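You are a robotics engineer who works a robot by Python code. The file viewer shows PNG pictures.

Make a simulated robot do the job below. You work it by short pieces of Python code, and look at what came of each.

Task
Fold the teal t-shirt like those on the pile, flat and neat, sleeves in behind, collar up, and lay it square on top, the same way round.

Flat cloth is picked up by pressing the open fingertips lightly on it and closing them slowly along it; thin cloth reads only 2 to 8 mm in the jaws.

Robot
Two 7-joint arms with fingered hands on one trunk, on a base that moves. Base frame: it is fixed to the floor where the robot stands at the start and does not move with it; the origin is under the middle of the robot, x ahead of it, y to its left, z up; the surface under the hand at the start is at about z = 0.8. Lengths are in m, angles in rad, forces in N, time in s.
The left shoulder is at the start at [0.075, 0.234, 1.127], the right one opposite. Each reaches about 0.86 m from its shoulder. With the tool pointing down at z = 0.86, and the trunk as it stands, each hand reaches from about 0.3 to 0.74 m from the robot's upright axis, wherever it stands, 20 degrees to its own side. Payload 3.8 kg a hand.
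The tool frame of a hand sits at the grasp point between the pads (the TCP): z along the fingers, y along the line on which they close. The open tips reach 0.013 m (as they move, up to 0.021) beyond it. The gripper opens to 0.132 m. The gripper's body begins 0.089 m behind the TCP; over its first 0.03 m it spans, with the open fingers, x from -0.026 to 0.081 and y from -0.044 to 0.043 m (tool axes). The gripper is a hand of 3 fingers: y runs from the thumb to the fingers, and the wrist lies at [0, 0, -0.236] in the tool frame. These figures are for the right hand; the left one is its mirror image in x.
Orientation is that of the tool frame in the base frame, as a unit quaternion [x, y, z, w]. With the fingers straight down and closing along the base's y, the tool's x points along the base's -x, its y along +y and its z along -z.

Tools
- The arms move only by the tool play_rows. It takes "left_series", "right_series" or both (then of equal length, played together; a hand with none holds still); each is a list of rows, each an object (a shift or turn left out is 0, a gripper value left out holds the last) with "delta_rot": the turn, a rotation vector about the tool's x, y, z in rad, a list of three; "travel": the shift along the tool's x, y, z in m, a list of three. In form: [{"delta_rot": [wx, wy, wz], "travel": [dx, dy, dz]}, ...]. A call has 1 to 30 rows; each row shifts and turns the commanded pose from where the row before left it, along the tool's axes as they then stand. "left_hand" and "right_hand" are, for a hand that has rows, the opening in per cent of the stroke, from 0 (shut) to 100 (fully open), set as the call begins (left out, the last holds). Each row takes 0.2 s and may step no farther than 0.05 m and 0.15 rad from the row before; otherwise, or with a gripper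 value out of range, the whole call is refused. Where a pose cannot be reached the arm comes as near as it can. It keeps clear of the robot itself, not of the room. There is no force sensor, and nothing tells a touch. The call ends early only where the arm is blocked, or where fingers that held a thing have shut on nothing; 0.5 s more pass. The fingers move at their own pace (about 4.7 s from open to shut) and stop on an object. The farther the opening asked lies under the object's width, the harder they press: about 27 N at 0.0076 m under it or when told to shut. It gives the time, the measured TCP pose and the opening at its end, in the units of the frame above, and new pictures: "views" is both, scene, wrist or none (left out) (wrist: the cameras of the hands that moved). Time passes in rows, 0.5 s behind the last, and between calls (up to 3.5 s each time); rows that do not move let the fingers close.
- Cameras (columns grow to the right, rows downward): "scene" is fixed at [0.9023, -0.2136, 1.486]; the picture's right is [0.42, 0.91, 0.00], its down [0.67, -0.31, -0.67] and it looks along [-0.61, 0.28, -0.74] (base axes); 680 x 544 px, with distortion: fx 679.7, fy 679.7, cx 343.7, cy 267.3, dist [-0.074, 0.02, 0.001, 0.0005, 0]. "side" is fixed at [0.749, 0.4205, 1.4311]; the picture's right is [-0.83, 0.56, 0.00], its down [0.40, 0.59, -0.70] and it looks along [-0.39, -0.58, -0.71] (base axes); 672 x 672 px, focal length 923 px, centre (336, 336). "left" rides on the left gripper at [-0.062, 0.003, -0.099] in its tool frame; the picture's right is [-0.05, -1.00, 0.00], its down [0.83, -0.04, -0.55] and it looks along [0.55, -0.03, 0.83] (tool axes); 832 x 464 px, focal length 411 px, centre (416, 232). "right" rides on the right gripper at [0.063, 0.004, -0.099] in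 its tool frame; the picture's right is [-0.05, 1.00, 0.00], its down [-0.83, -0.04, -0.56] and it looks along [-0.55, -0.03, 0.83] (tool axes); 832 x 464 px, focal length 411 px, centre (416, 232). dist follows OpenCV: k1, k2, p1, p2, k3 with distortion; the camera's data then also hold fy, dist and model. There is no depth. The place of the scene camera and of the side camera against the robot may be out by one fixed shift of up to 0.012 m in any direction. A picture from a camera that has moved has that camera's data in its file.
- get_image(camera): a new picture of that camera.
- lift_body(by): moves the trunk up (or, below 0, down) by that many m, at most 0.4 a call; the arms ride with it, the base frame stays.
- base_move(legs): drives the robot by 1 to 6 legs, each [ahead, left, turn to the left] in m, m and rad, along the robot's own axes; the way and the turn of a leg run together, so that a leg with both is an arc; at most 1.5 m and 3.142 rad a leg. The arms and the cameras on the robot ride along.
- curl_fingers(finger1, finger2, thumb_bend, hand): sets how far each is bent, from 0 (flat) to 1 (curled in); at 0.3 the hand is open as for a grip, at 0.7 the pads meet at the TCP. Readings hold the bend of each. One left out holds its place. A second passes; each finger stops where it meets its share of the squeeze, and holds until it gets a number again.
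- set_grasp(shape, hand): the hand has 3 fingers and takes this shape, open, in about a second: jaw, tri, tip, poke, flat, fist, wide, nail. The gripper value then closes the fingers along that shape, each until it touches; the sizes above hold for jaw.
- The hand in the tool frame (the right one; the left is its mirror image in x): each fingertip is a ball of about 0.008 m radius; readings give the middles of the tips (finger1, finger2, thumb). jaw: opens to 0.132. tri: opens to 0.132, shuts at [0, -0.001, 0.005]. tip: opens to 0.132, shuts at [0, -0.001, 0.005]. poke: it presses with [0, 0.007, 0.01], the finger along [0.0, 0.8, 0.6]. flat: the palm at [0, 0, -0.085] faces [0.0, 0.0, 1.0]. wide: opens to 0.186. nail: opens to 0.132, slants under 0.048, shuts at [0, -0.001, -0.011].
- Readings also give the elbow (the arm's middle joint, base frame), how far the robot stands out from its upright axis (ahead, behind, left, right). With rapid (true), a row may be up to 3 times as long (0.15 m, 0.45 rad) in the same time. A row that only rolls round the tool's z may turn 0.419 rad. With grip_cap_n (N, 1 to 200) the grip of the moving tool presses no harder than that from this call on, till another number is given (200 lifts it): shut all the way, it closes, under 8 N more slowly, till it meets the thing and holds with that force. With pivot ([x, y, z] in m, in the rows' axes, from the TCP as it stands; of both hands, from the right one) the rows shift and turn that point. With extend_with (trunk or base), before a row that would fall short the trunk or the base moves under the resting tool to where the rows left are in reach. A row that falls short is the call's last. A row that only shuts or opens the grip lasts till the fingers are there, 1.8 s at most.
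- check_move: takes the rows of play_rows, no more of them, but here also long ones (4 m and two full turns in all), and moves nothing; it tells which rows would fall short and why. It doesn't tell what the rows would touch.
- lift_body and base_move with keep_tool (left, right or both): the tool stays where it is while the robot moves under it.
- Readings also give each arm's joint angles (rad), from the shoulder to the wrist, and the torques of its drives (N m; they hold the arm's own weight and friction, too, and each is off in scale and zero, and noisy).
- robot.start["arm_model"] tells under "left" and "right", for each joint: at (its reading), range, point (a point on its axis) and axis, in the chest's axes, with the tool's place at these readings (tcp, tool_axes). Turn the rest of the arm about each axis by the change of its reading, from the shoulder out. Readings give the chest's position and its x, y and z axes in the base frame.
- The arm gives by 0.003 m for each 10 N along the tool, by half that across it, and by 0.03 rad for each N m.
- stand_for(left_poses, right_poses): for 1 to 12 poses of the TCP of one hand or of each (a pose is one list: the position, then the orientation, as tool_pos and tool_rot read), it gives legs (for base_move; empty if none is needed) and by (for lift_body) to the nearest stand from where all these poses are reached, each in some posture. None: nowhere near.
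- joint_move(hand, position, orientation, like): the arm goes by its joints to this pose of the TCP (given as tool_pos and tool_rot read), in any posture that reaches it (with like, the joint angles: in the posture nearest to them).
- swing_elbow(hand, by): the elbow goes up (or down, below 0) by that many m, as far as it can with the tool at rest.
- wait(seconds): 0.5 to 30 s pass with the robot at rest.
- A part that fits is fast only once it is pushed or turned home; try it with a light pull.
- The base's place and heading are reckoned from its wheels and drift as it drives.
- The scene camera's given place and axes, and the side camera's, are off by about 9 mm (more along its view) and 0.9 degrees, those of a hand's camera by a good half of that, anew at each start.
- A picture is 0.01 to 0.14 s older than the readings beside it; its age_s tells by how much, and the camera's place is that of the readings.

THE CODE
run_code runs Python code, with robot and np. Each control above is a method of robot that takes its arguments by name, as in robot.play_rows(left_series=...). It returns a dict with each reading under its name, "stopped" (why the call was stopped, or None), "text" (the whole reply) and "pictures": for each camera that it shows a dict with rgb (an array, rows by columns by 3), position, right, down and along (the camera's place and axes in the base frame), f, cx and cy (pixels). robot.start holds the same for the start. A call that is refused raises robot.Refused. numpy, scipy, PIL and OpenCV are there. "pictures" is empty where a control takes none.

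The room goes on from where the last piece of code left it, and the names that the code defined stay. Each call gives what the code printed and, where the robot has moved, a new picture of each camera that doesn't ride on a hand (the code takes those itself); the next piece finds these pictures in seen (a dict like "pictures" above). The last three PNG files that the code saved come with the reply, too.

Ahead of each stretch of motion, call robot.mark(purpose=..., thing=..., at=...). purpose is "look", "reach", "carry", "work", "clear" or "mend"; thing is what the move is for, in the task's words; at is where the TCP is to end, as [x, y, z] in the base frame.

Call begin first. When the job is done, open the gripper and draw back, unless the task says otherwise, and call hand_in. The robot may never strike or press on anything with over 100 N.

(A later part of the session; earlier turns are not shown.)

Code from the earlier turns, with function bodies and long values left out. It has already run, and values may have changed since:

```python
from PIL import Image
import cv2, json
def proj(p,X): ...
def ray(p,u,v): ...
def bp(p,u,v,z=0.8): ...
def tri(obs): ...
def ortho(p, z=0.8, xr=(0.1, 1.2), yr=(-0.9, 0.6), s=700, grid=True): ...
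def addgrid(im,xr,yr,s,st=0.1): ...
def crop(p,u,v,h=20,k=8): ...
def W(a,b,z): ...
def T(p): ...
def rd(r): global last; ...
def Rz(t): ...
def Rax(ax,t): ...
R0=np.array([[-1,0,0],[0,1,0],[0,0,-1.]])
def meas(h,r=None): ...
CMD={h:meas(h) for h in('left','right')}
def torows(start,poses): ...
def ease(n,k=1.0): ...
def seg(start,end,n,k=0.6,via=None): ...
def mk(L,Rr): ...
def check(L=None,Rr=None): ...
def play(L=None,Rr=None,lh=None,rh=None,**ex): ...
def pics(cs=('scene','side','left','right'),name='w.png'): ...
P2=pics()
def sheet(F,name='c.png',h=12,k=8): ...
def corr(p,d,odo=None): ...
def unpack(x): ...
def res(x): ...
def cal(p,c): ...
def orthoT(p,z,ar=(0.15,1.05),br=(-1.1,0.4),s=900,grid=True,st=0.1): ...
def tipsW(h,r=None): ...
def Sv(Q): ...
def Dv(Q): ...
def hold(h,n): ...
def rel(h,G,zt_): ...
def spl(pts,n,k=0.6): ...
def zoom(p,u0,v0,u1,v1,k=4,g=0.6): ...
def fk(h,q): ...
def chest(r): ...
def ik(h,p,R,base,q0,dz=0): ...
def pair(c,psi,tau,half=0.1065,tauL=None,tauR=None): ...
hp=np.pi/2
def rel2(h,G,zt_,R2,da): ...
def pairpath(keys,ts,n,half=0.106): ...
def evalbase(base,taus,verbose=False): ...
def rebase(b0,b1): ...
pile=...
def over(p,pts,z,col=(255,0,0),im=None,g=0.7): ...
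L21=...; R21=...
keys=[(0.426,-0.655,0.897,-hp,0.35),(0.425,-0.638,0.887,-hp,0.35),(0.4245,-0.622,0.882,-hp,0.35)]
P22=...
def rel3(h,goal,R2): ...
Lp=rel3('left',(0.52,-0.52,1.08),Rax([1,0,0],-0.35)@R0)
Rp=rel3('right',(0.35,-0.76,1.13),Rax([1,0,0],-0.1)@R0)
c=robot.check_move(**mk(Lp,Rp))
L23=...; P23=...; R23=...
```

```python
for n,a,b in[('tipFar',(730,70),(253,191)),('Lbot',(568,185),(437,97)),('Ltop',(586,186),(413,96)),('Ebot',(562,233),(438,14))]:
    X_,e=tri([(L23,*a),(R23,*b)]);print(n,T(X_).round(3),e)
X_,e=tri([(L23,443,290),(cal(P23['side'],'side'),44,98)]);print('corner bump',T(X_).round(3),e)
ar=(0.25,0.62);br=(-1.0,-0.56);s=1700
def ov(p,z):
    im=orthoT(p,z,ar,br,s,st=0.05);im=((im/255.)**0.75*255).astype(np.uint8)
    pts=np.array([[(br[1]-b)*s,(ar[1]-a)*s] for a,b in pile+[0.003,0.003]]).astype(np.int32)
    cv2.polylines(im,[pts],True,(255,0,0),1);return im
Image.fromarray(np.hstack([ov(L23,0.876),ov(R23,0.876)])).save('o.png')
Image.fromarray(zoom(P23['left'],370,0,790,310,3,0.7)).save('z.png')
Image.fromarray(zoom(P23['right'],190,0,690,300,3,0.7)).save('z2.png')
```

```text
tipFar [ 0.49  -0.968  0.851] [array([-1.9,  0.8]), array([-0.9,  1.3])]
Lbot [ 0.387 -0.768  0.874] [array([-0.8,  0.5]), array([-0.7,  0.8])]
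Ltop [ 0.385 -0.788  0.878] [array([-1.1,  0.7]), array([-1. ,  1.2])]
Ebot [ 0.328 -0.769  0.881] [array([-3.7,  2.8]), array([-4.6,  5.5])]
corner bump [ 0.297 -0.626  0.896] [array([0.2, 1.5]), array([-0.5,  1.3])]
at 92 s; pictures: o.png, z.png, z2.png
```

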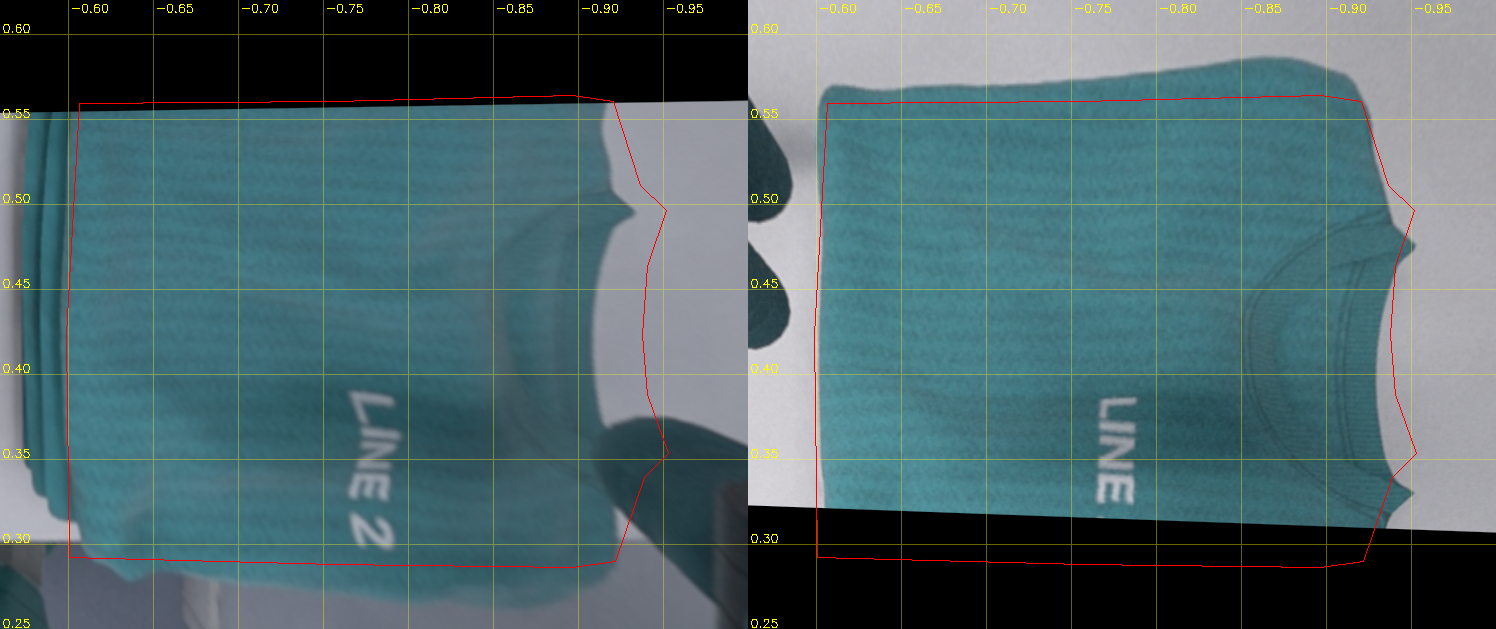

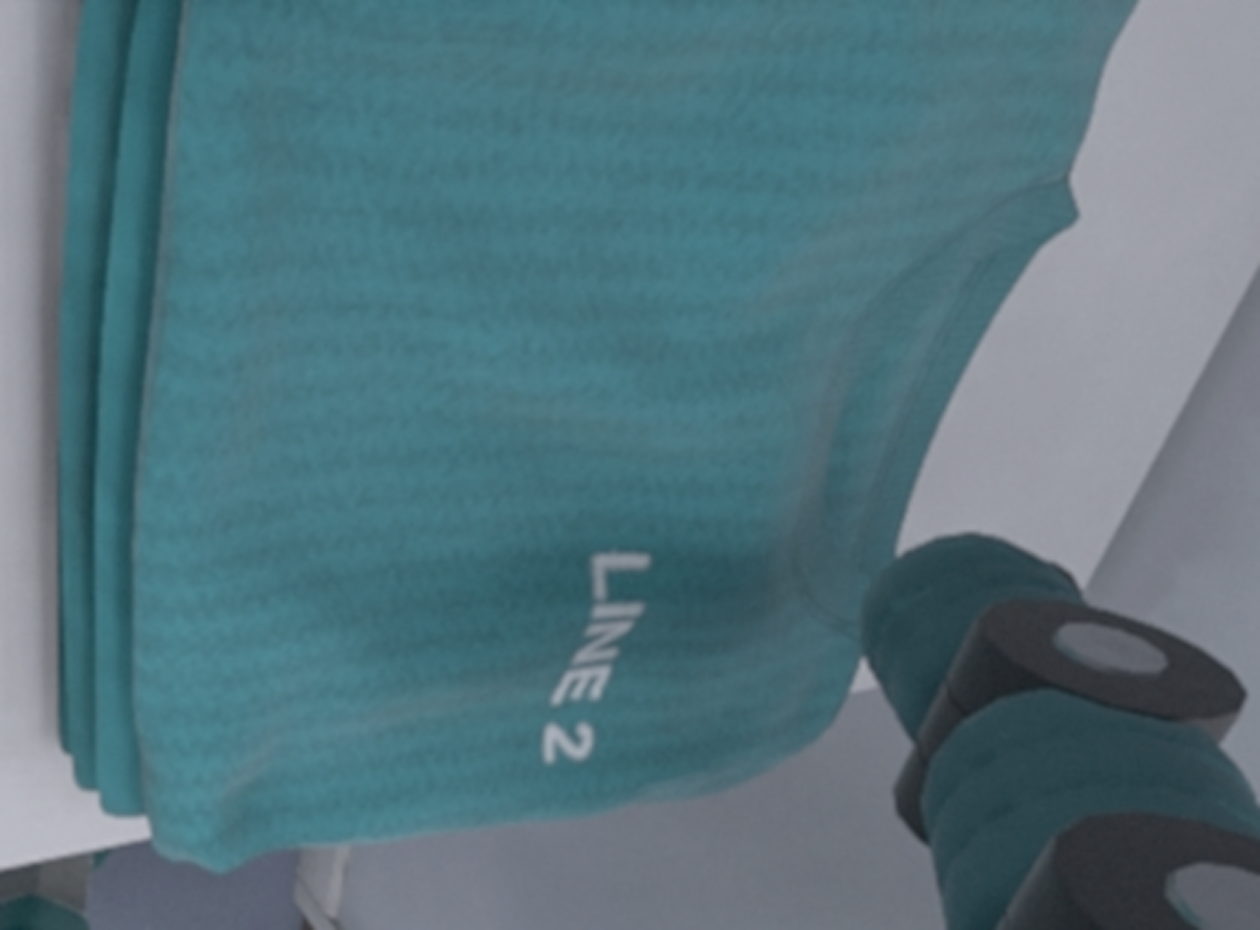

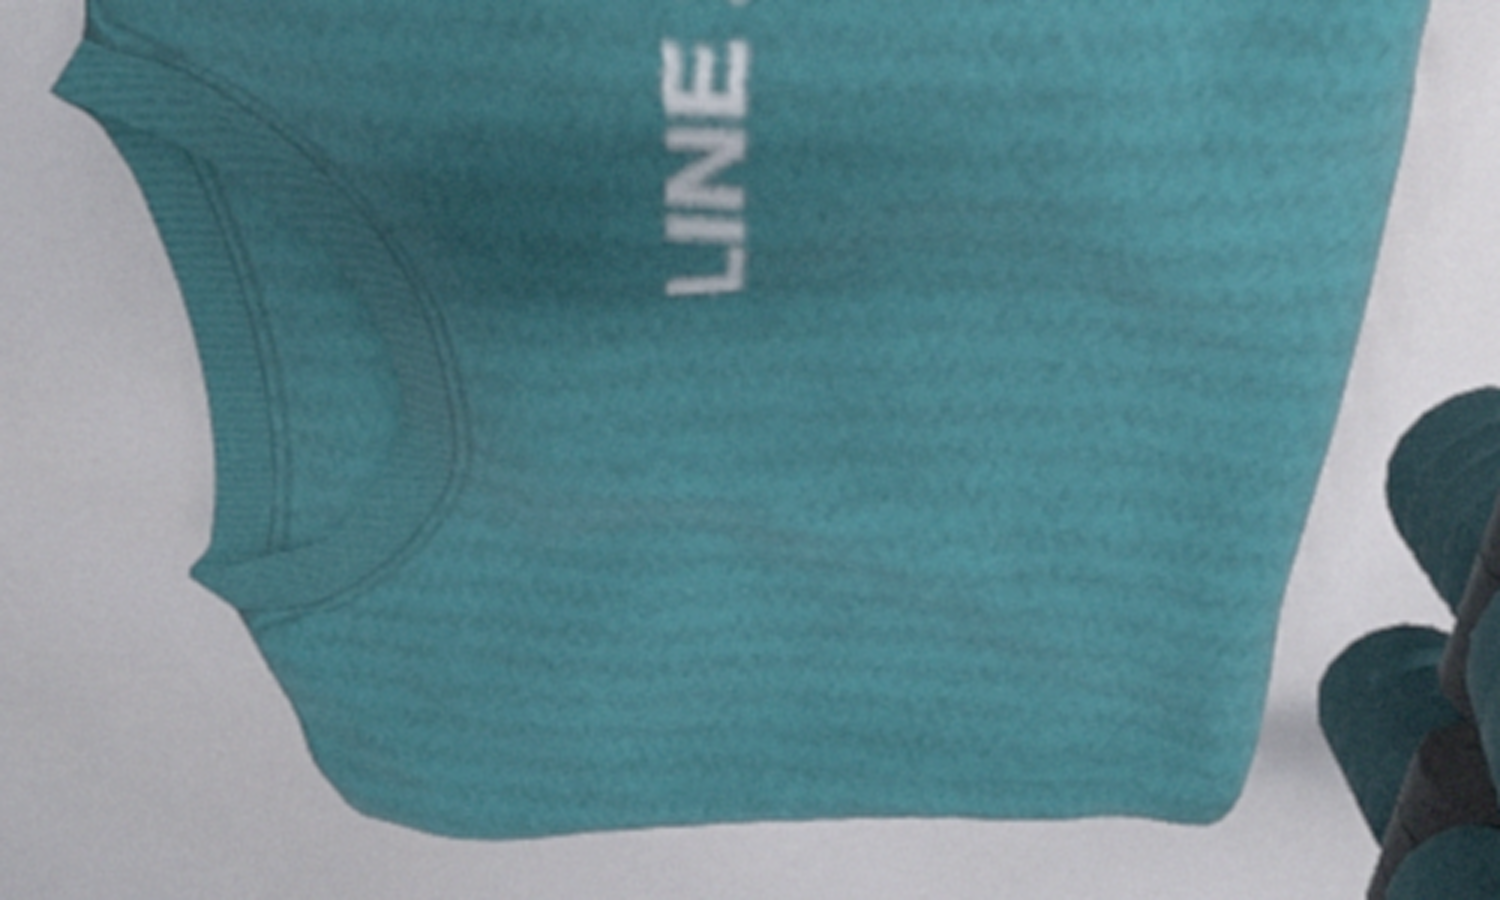

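```python
def avg(c,n=6):
    ps=[robot.get_image(camera=c)['pictures'][c] for _ in range(n)]
    p=dict(ps[0]);p['rgb']=np.mean([q['rgb'].astype(np.float32) for q in ps],0).astype(np.float32);return cal(p,c)
La,Ra=avg('left'),avg('right')
ar=(0.27,0.58);br=(-0.97,-0.58);s=1200
def hp_(im):
    g=np.log(im[...,1]+im[...,2]+5);return cv2.GaussianBlur(g,(0,0),1.2)-cv2.GaussianBlur(g,(0,0),6)
zs=np.arange(0.84,0.925,0.0015);best=None
res_=[]
for off in [-0.004,-0.002,0,0.002,0.004]:
    Lq=dict(La);Lq['position']=La['position']+W(off*0.65,off*-0.76,0)
    V=[]
    for z in zs:
        a=orthoT(Lq,z,ar,br,s,grid=False);b=orthoT(Ra,z,ar,br,s,grid=False)
        ok=(a[...,1]>a[...,0]*1.4)&(b[...,1]>b[...,0]*1.4)
        a=hp_(a);b=hp_(b);m=cv2.erode(ok.astype(np.uint8),np.ones((9,9))).astype(np.float32)
        a=np.clip(a,-.06,.06)*m;b=np.clip(b,-.06,.06)*m
        G=lambda x:cv2.GaussianBlur(x,(0,0),12)
        V.append(G(a*b)/np.sqrt(G(a*a)*G(b*b)+1e-11))
    V=np.array(V);res_.append((V.max(0).mean(),off,V));print(off,V.max(0).mean())
_,off,V=max(res_,key=lambda t:t[0])
H=zs[V.argmax(0)];Q=V.max(0)
col=cv2.applyColorMap(np.clip((H-0.84)/0.08*255,0,255).astype(np.uint8),cv2.COLORMAP_JET)[...,::-1].copy();col[Q<0.35]=0
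col=cv2.resize(col,None,fx=2,fy=2,interpolation=cv2.INTER_NEAREST)
Image.fromarray(addgrid(col,ar,br,2*s,0.05)).save('h.png')
np.set_printoptions(linewidth=200)
print(np.where(Q>0.35,((H-0.8485)*1000).round(),-99)[12::24,12::30].astype(int))
```

```text
-0.004 0.49570265
-0.002 0.54782814
0 0.52981013
0.002 0.5058681
0.004 0.5004155
[[  2 -99  -9   9   5   2  -1  -3  -1   0   0  32  48  -9 -99 -99]
 [  0 -99  -9   9  59  59  72  62  -1   0  72  -3 -99  -9 -99 -99]
 [ 33  74  24  56   6  69  72  23  27  30  30  -7  20 -99 -99   8]
 [ 32  45  24  24  21  21  20  21  27  30  -7  -9  63  11  11   8]
 [ 32  45  26  23  24  51  21  21  27  -7  -9  17  12  11   8   5]
 [  8  30  23  20  26  27  63  51  26  11  18  14  12 -99   3   3]
 [ 48  51  74  17  15  74  29  75  -1   0 -99  14   9   3   2   2]
 [  6  51  17  14  14  17  33 -99  32  33   2 -99   9   5   2   2]
 [  8  39 -99  15  14  17  18  20  27  33   2  59   9  65   2   0]
 [  9  29  -3  32  17  17  18  21  30  35   0 -99  11  75   3   2]
 [  8  30  32  32  32  63  32  32  33  36  21  23 -99   6   2   2]
 [  8  65  33  32  17  17  17  57  30  33  33  17  18   6   3   0]
 [ 21  66  66  30  18  18  18  17 -99  32  32  15  18  11  56  21]
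 [ 21  66  66  30  18  15  15  15  75  21  36  24  18  12  56   6]
 [-99 -99  63 -99  63  63  30 -99  72  36  36  23  18  12   9 -99]]
at 92 s; pictures: h.png
```

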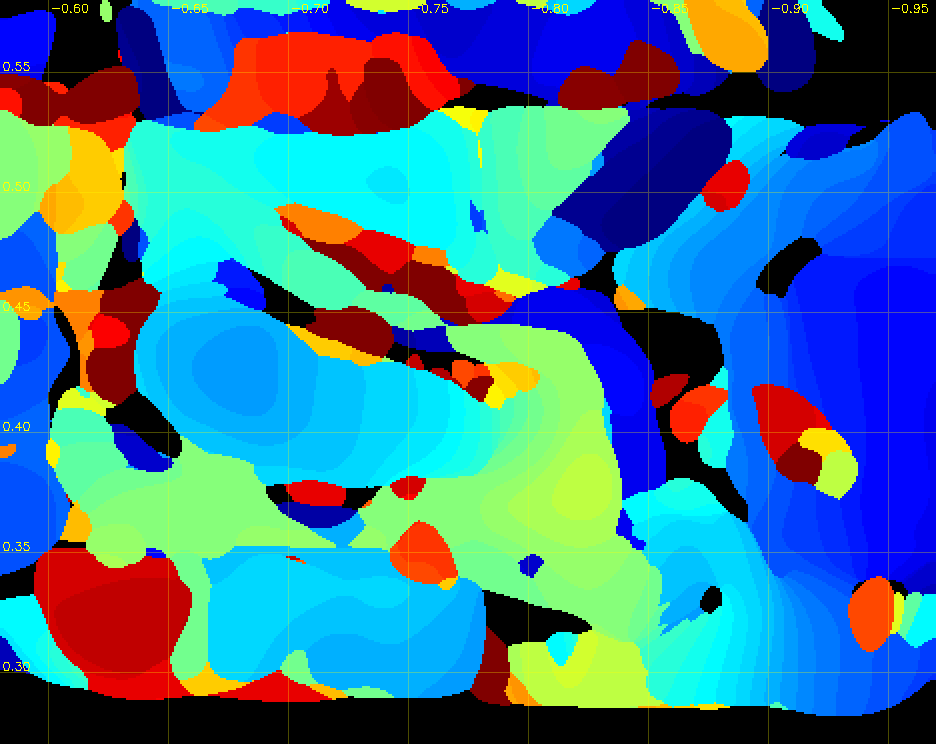

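```python
Image.fromarray(np.vstack([zoom(P22['right'],0,0,416,170,3,0.55),zoom(P22['left'],416,0,832,170,3,0.55)])).save('z.png')
R22=cal(P22['right'],'right')
for z in(0.85,0.86,0.87): print(z,T(bp(R22,10,12,z)).round(3),T(bp(R22,55,15,z)).round(3),T(bp(R22,200,50,z)).round(3),T(bp(R22,330,62,z)).round(3))
d=np.abs(P23['side']['rgb'][150:240,0:90].astype(int)-P2['side']['rgb'][150:240,0:90])
Image.fromarray(np.hstack([zoom(P2['side'],0,60,120,250,4,0.7),zoom(P23['side'],0,60,120,250,4,0.7)])).save('z2.png')
```

```text
0.85 [ 0.27  -0.806  0.85 ] [ 0.271 -0.779  0.85 ] [ 0.283 -0.712  0.85 ] [ 0.285 -0.661  0.85 ]
0.86 [ 0.269 -0.787  0.86 ] [ 0.27  -0.763  0.86 ] [ 0.281 -0.702  0.86 ] [ 0.283 -0.654  0.86 ]
0.87 [ 0.268 -0.769  0.87 ] [ 0.269 -0.747  0.87 ] [ 0.279 -0.691  0.87 ] [ 0.281 -0.648  0.87 ]
at 92 s; pictures: z.png, z2.png
```

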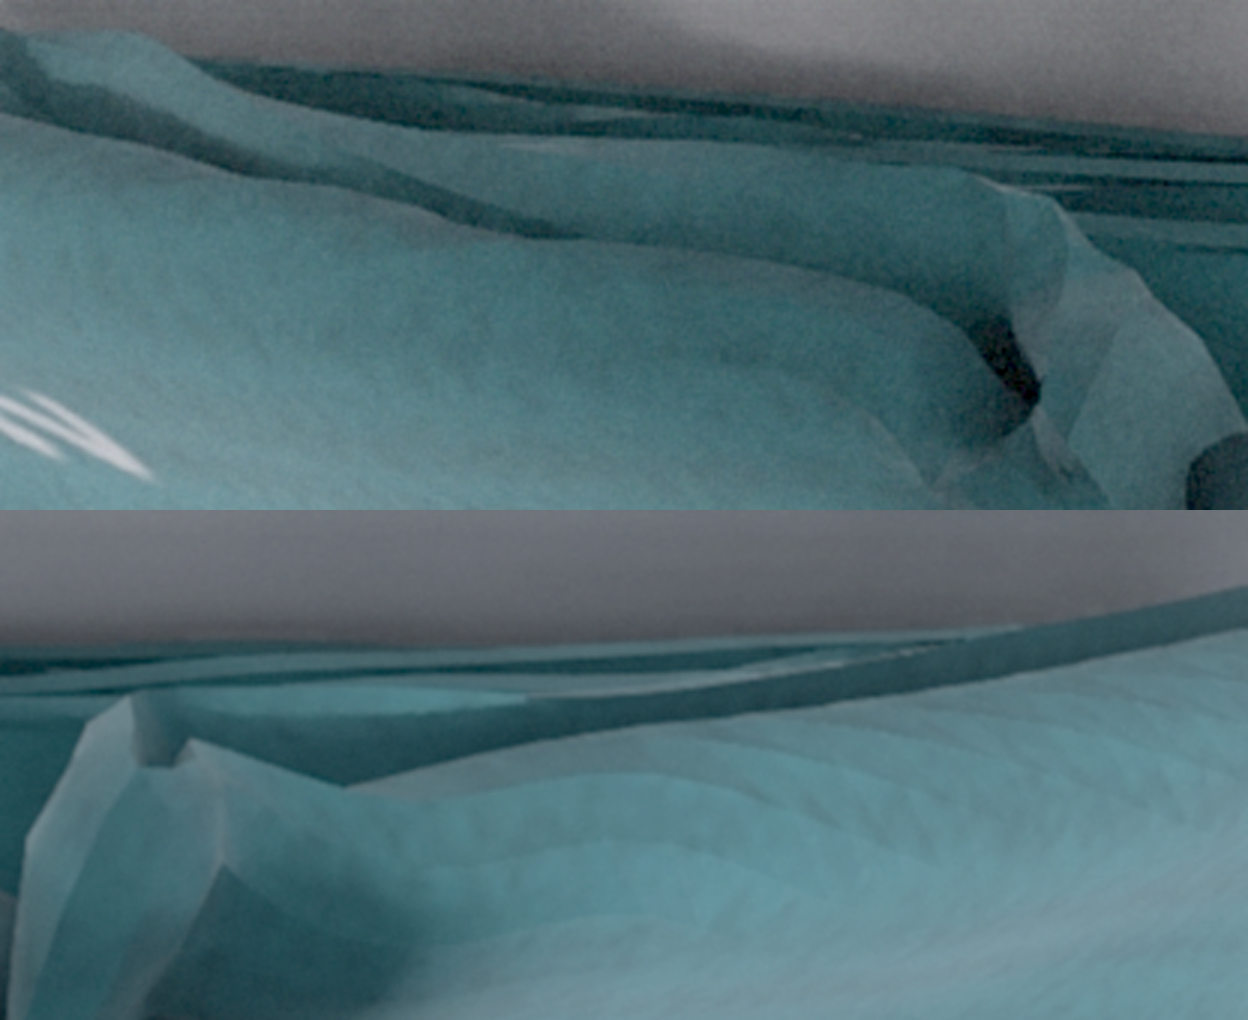

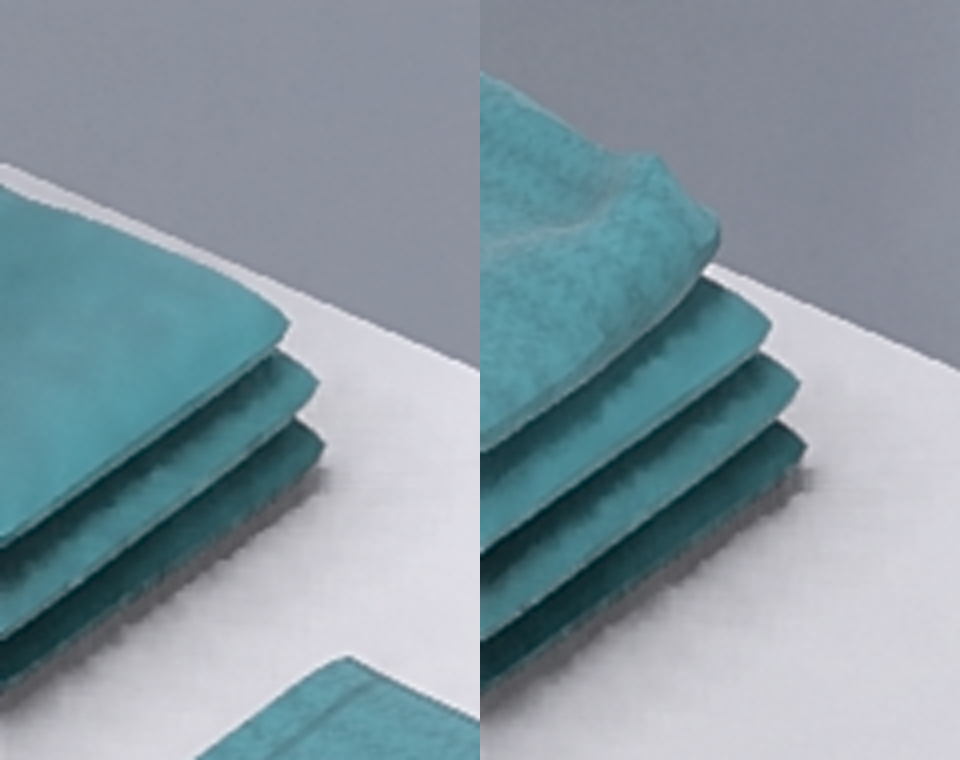

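```python
Rp=seg(CMD['right'],((0.23,-0.79,1.11),CMD['right'][1]),7,k=0.8)
c=robot.check_move(**mk(None,Rp));print(c['text'])
if 'every row is in reach' in c['text']:
    robot.mark(purpose='clear',thing='pile of folded t-shirts',at=W(0.23,-0.79,1.11).tolist())
    r=play(None,Rp)
    R24=cal(robot.get_image(camera='right')['pictures']['right'],'right')
    Image.fromarray(zoom(R24,130,0,760,400,2,0.7)).save('z.png')
    ar=(0.22,0.62);br=(-1.0,-0.56);s=1700
    Image.fromarray(np.hstack([ov(R24,0.855),ov(R24,0.876)])).save('o.png')
```

```text
right_series 7 max step 0.0249 0.0
every row is in reach
right fingertips at the last pose, as now bent (base frame): [[0.473, -0.583, 1.098], [0.495, -0.574, 1.098], [0.54, -0.715, 1.114]]
right_series 7 max step 0.0249 0.0
t 93.6 stopped None base [0.1716, -0.5634, -0.264] chest [-0.034 -0.605  1.113]
left [ 0.5197 -0.5211  1.0807] z [ 0.   -0.34 -0.94] y [ 0.    0.94 -0.34] open 0.1311 q [1.983, 2.018, -1.265, 1.876, -1.012, 1.513, -0.538] tau [6.18, 0.94, 5.11, -1.9, 0.07, -0.26, -0.01]
right [ 0.2296 -0.7908  1.1101] z [-0.   -0.1  -0.99] y [-0.    0.99 -0.1 ] open 0.1315 q [2.506, 0.747, -1.321, 1.813, -1.004, 1.688, 2.557] tau [14.03, 3.93, 3.76, -2.98, 0.1, 0.25, -0.03]
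right err mm [-0.4 -0.8  0.1] rot [-0.004  0.002  0.004] tips [[0.0122, 0.0742, 0.0051], [-0.0121, 0.0738, 0.0053], [0.0001, -0.0756, 0.004]]
at 94 s; pictures: scene, side, z.png, o.png
```

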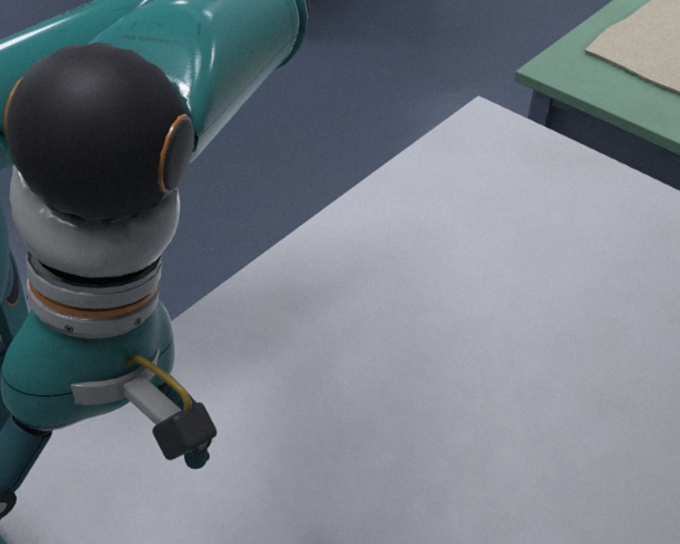

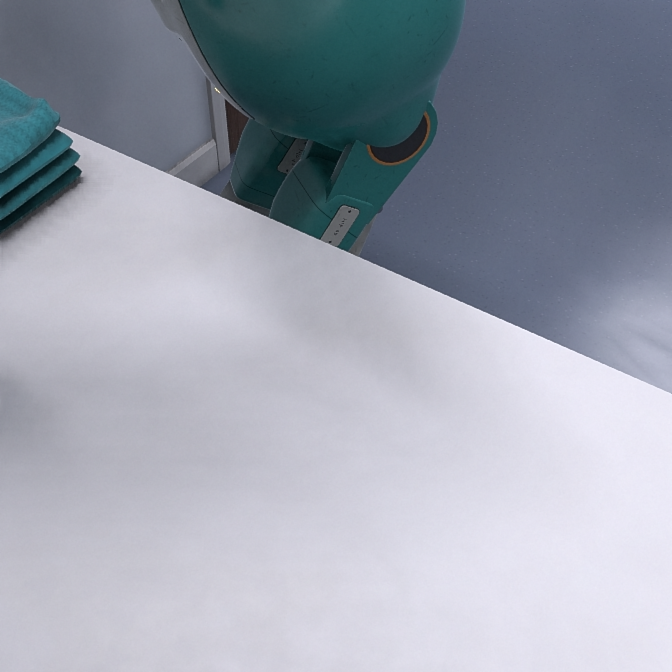

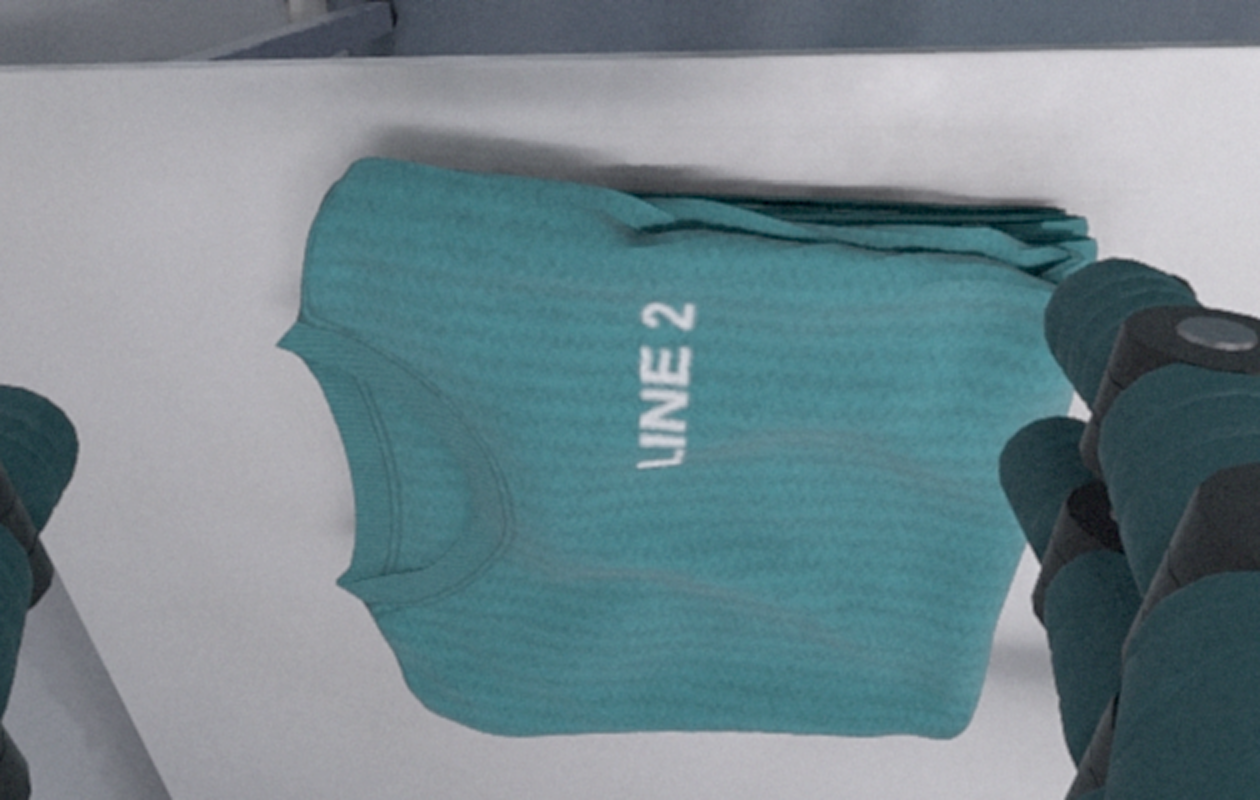

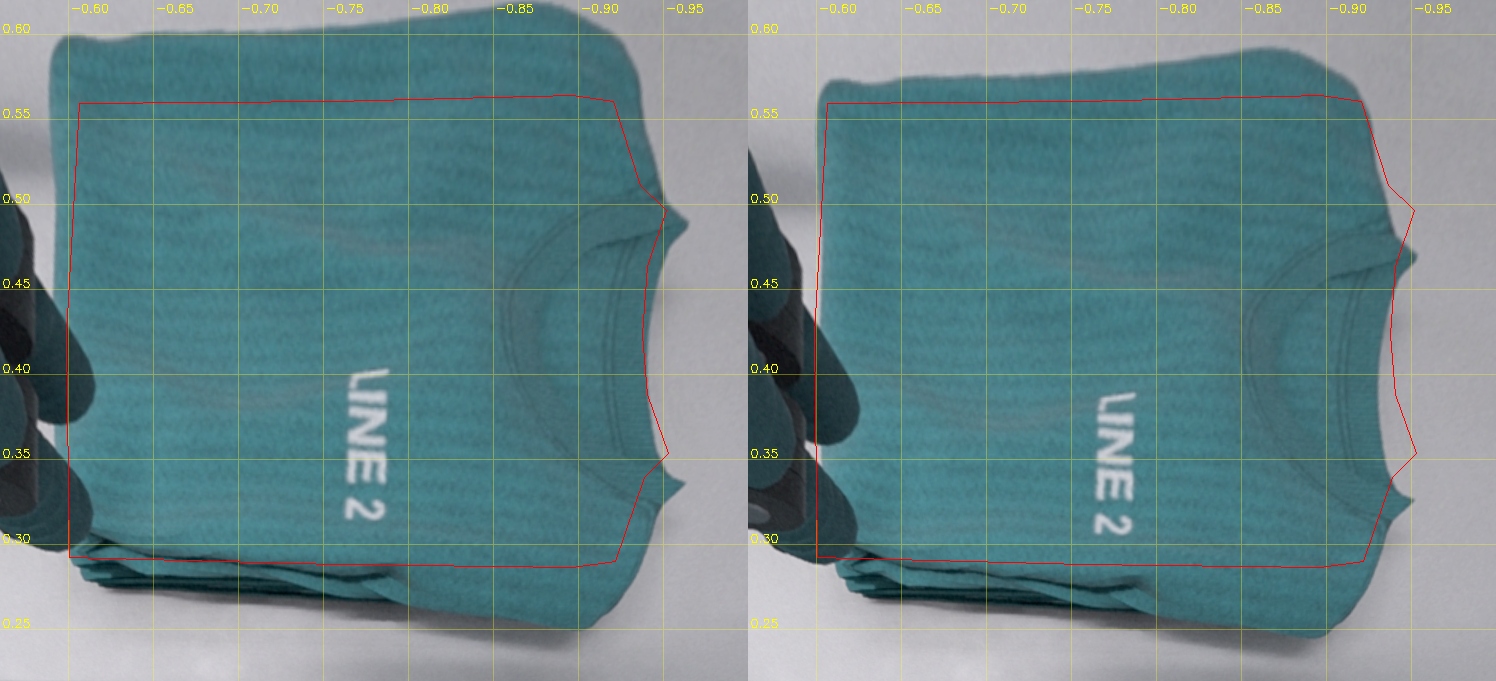

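```python
Rb=avg('right')
ar=(0.22,0.62);br=(-0.99,-0.57);s=1300
zs=np.arange(0.835,0.92,0.001)
def sweep(A,B,offs,sig=9):
    out=[]
    for off in offs:
        Aq=dict(A);Aq['position']=A['position']+W(*off,0);V=[]
        for z in zs:
            a=orthoT(Aq,z,ar,br,s,grid=False).astype(np.float32);b=orthoT(B,z,ar,br,s,grid=False).astype(np.float32)
            ok=(a[...,1]>a[...,0]*1.3)&(b[...,1]>b[...,0]*1.3)
            f=lambda im:(lambda g:cv2.GaussianBlur(g,(0,0),1.0)-cv2.GaussianBlur(g,(0,0),3))(np.log(im[...,1]+im[...,2]+5))
            m=cv2.erode(ok.astype(np.uint8),np.ones((7,7))).astype(np.float32)
            a=f(a);b=f(b)
            a=a-cv2.blur(a,(15,1));b=b-cv2.blur(b,(15,1))
            a=np.clip(a,-.03,.03)*m;b=np.clip(b,-.03,.03)*m
            G=lambda x:cv2.GaussianBlur(x,(0,0),sig)
            V.append(G(a*b)/np.sqrt(G(a*a)*G(b*b)+1e-11)*(G(m)>0.4))
        V=np.array(V);out.append((V.max(0).mean(),off,V));print(off,round(float(out[-1][0]),3))
    return max(out,key=lambda t:t[0])
_,off,V=sweep(Ra,Rb,[(0,o) for o in(-0.002,-0.001,0,0.001,0.002)])
H=zs[V.argmax(0)];Q=V.max(0)
col=cv2.applyColorMap(np.clip((H-0.84)/0.07*255,0,255).astype(np.uint8),cv2.COLORMAP_JET)[...,::-1].copy();col[Q<0.45]=0
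col=cv2.resize(col,None,fx=2,fy=2,interpolation=cv2.INTER_NEAREST)
Image.fromarray(addgrid(col,ar,br,2*s,0.05)).save('h.png')
print(np.where(Q>0.45,((H-0.8485)*1000).round(),-99)[13::26,13::26].astype(int))
Image.fromarray(zoom({'rgb':Rb['rgb']},250,50,700,230,3,0.6)).save('z.png')
```

```text
(0, -0.002) 0.218
(0, -0.001) 0.337
(0, 0) 0.421
(0, 0.001) 0.269
(0, 0.002) 0.177
[[-99 -99 -99 -99 -99 -99 -99 -99 -99 -99 -99 -99 -99 -99 -99 -99 -99 -99 -99 -99 -99]
 [-99 -99 -99 -99 -99 -99 -99 -99 -99 -99 -99 -99 -99 -99 -99 -99 -99   5 -99 -99 -99]
 [-99 -99 -99 -99 -99 -99 -99 -99 -99 -99 -99 -99  37  40  40  37  32  20  -5 -99 -99]
 [-99 -99  37  37  41  42  42  41  41  39  37  39  40  38  36  34  30  26   0 -99 -99]
 [-99 -99  36  28  28  31  30  30  31  29  30  35  37  36  32  29  25  23   7 -99 -99]
 [-99 -99  37  29  28  27  26  25  25  26  29  34  35  32  27  24  20  18  15 -99 -99]
 [-99 -99  36  30  28  30  27  26  26  26  29  34  33  27  23  19  17  15  13 -99 -99]
 [-99 -99  34  28  25  26  32  31  29  28  29  31  27  23  19  17  17   9   9 -99 -99]
 [-99 -99  32  24  21  21  23  31  34  35  34  33 -99  25  20  17  14   8   7 -99 -99]
 [-99 -99  30  23  20  19  20  23  25  34  37  38  38  32  23  16  14   9   7 -99 -99]
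 [-99 -99 -99  24  21  19  20  22  24  25  29  35  40  36  26  16  14   8   4 -99 -99]
 [-99 -99 -99  33  24  23  22  23  25  27  30  37  41  39  29  18  15  10   5 -99 -99]
 [-99 -99 -99 -99  37  36 -99 -99  36  37 -99  40  42  40  31  23  16  10   9 -99 -99]
 [-99 -99 -99  38  37  39  40  39  38  37 -99  38  40  39  33  24  20  13  13 -99 -99]
 [-99 -99 -99  38  34  35  34  34  34  33 -99  36  38  38  34  29  20  17  16 -99 -99]
 [-99 -99 -99 -99 -99 -99 -99 -99 -99 -99 -99 -99 -99 -99 -99 -99 -99 -99 -99 -99 -99]
 [-99 -99 -99 -99 -99 -99 -99 -99 -99 -99 -99 -99 -99 -99 -99 -99 -99 -99 -99 -99 -99]
 [-99 -99 -99 -99 -99 -99 -99 -99 -99 -99 -99 -99 -99 -99 -99 -99 -99 -99 -99 -99 -99]
 [-99 -99 -99 -99 -99 -99 -99 -99 -99 -99 -99 -99 -99 -99 -99 -99 -99 -99 -99 -99 -99]
 [-99 -99 -99 -99 -99 -99 -99 -99 -99 -99 -99 -99 -99 -99 -99 -99 -99 -99 -99 -99 -99]]
at 94 s; pictures: h.png, z.png
```

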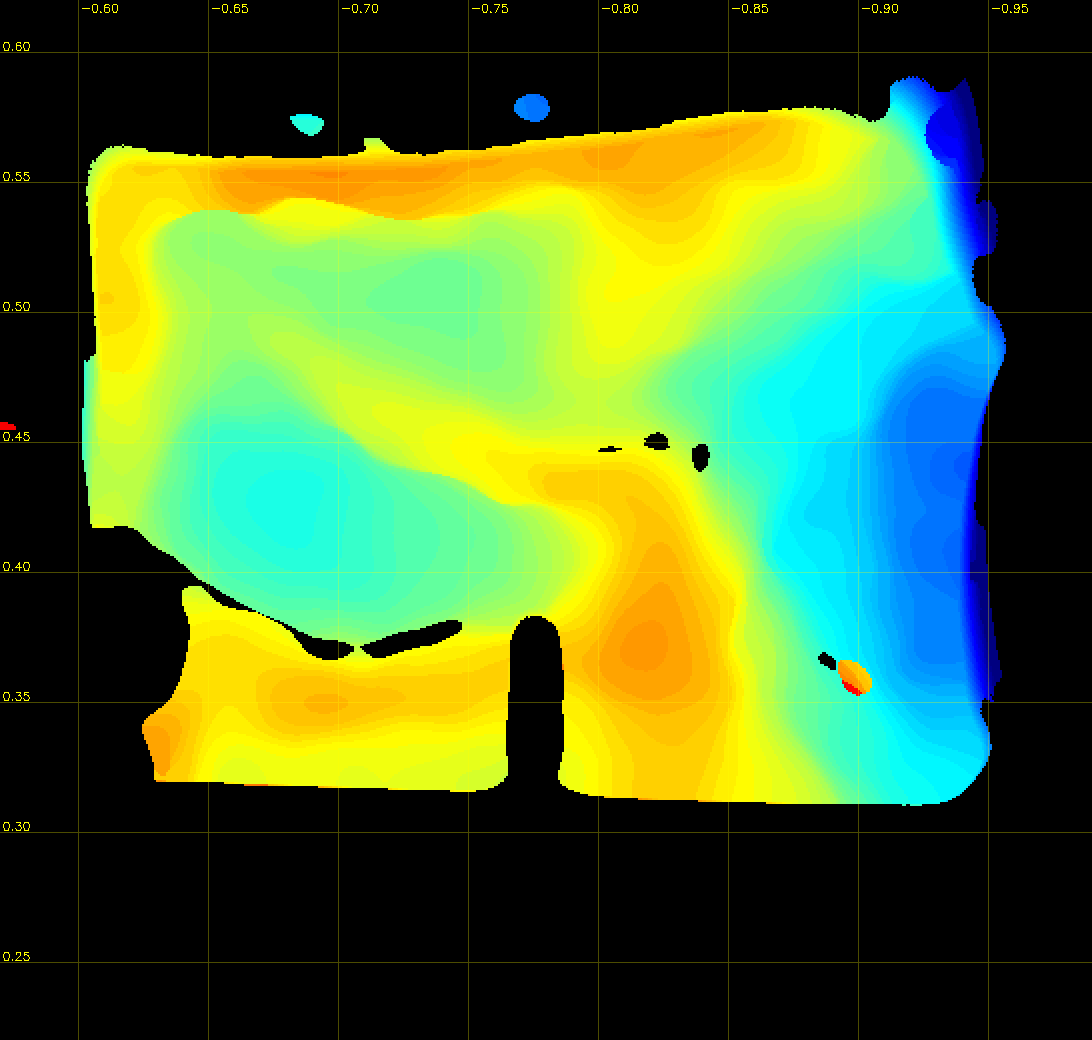

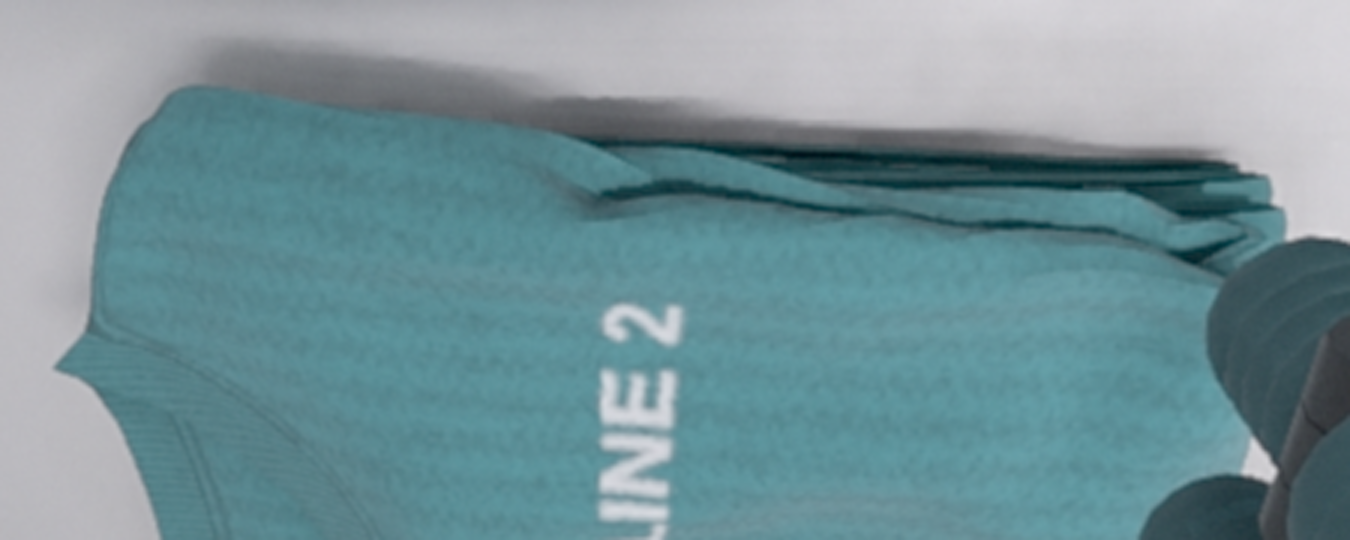

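```python
Rpat=Rz(0.16)@R0
print('thumb dir',-Rpat[:,1])
Rp=seg(CMD['right'],((0.218,-0.858,0.846),Rpat),14,k=0.8,via=(0.205,-0.85,0.98))
c=robot.check_move(**mk(None,Rp+[((0.26,-0.858,0.866),Rpat),((0.298,-0.858,0.868),Rpat)]));print(c['text'])
if 'every row is in reach' in c['text']:
    robot.mark(purpose='mend',thing='teal t-shirt: shoulder that overhangs the pile',at=W(0.298,-0.858,0.868).tolist())
    r=play(None,Rp,rh=45)
    P25=pics(name='w2.png')
    print(T(tipsW('right')).round(3))
    R25=cal(P25['right'],'right')
    Image.fromarray(over(R25,pile+[0.001,0.003],0.8485,g=0.6)).resize((1664,928),Image.LANCZOS).save('o.png')
```

```text
thumb dir [ 0.15931821 -0.98722728 -0.        ]
right_series 16 max step 0.0465 0.019
every row is in reach
right fingertips at the last pose, as now bent (base frame): [[0.551, -0.627, 0.863], [0.572, -0.614, 0.863], [0.639, -0.748, 0.864]]
right_series 14 max step 0.0272 0.019
t 96.9 stopped None base [0.1716, -0.5634, -0.264] chest [-0.034 -0.604  1.114]
left [ 0.5197 -0.5211  1.0806] z [ 0.   -0.34 -0.94] y [ 0.    0.94 -0.34] open 0.1311 q [1.981, 2.016, -1.267, 1.876, -1.014, 1.51, -0.539] tau [6.12, 0.97, 5.31, -2.07, 0.15, -0.28, -0.03]
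right [ 0.2173 -0.8596  0.8459] z [-0. -0. -1.] y [-0.16  0.99 -0.  ] open 0.0592 q [2.002, 0.848, -1.607, 2.094, -1.552, 1.265, 2.416] tau [15.3, 3.48, 3.84, -1.28, -0.08, -0.06, -0.05]
right err mm [-0.7 -1.6 -0.1] rot [-0.002  0.002  0.002] tips [[0.0116, 0.038, 0.0049], [-0.0112, 0.037, 0.0051], [0.0004, -0.0393, 0.0043]]
[[ 0.2   -0.824  0.841]
 [ 0.222 -0.821  0.841]
 [ 0.223 -0.898  0.842]]
at 97 s; pictures: scene, side, w2.png, o.png
```

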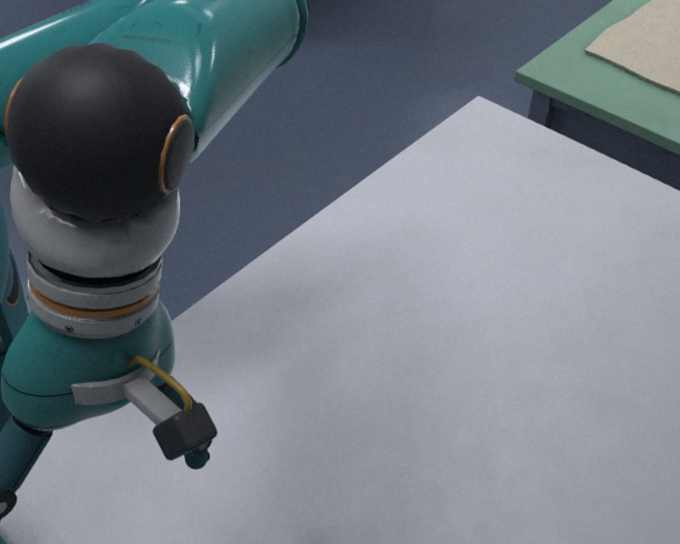

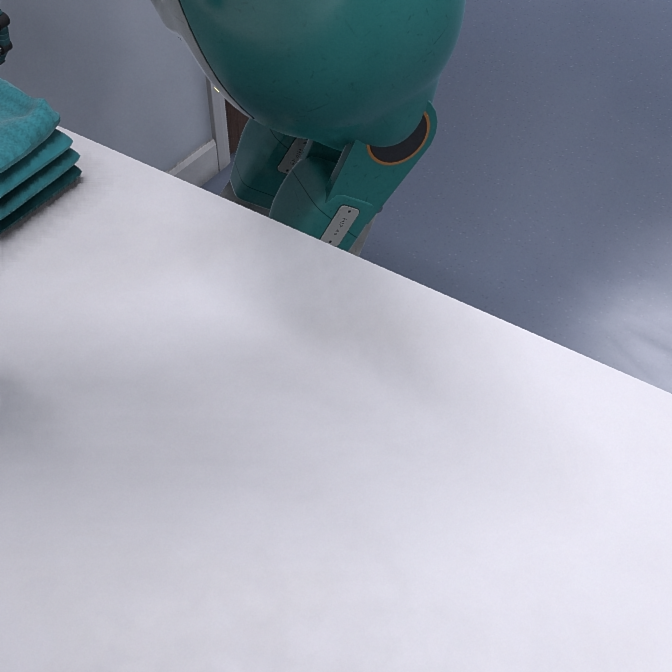

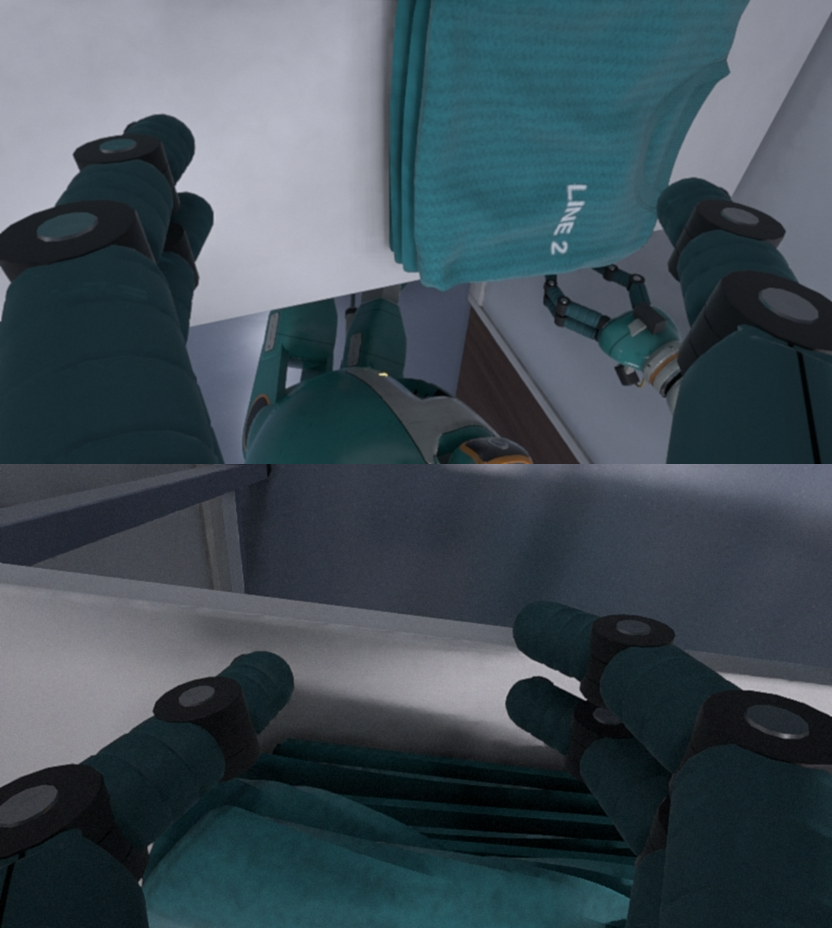

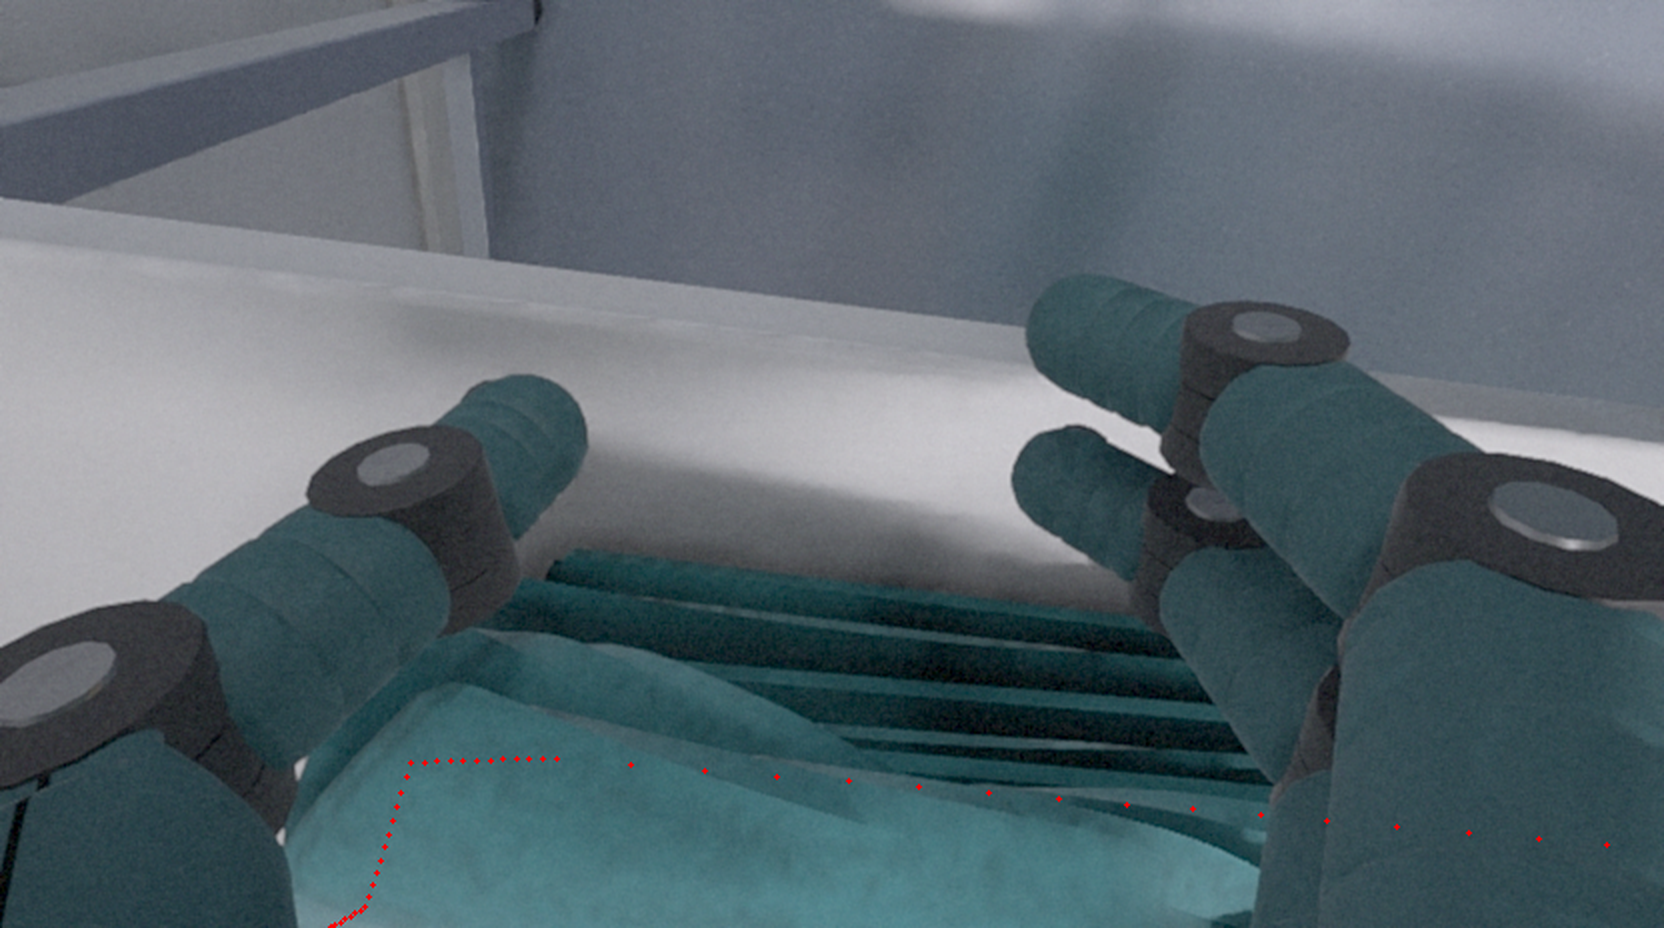

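```python
print(T(tri([(R25,225,343),(R24,312,79)])[0]).round(3))
arc=spl([(0.218,0.846),(0.24,0.856),(0.263,0.8655),(0.302,0.867)],12,k=0.5)
print(arc.round(3).tolist())
Rp=[((a,-0.858,z),Rpat) for a,z in arc]
r=play(None,Rp)
P26=pics(name='w2.png')
Image.fromarray(np.hstack([zoom(P23['left'],400,0,760,330,2,0.7),zoom(P26['left'],400,0,760,330,2,0.7)])).save('z.png')
```

```text
[ 0.248 -0.901  0.865]
[[0.222, 0.848], [0.228, 0.85], [0.234, 0.853], [0.242, 0.857], [0.25, 0.861], [0.258, 0.864], [0.267, 0.866], [0.276, 0.868], [0.284, 0.868], [0.291, 0.868], [0.297, 0.867], [0.302, 0.867]]
right_series 12 max step 0.0091 0.0
t 99.5 stopped None base [0.1716, -0.5634, -0.264] chest [-0.034 -0.604  1.114]
left [ 0.5194 -0.5212  1.0807] z [ 0.   -0.34 -0.94] y [ 0.    0.94 -0.34] open 0.1311 q [1.981, 2.016, -1.267, 1.876, -1.014, 1.51, -0.539] tau [6.36, 1.38, 5.45, -1.99, 0.08, -0.29, -0.08]
right [ 0.3011 -0.8594  0.8681] z [-0.  0. -1.] y [-0.16  0.99  0.  ] open 0.0592 q [2.033, 0.691, -1.55, 1.747, -1.445, 1.333, 2.22] tau [17.44, 4.22, 4.52, -1.91, -0.48, -0.85, -0.04]
right err mm [-0.9 -1.4  1.1] rot [0.002 0.002 0.004] tips [[0.0116, 0.038, 0.0049], [-0.0112, 0.037, 0.0051], [0.0004, -0.0393, 0.0043]]
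at 100 s; pictures: scene, side, w2.png, z.png
```

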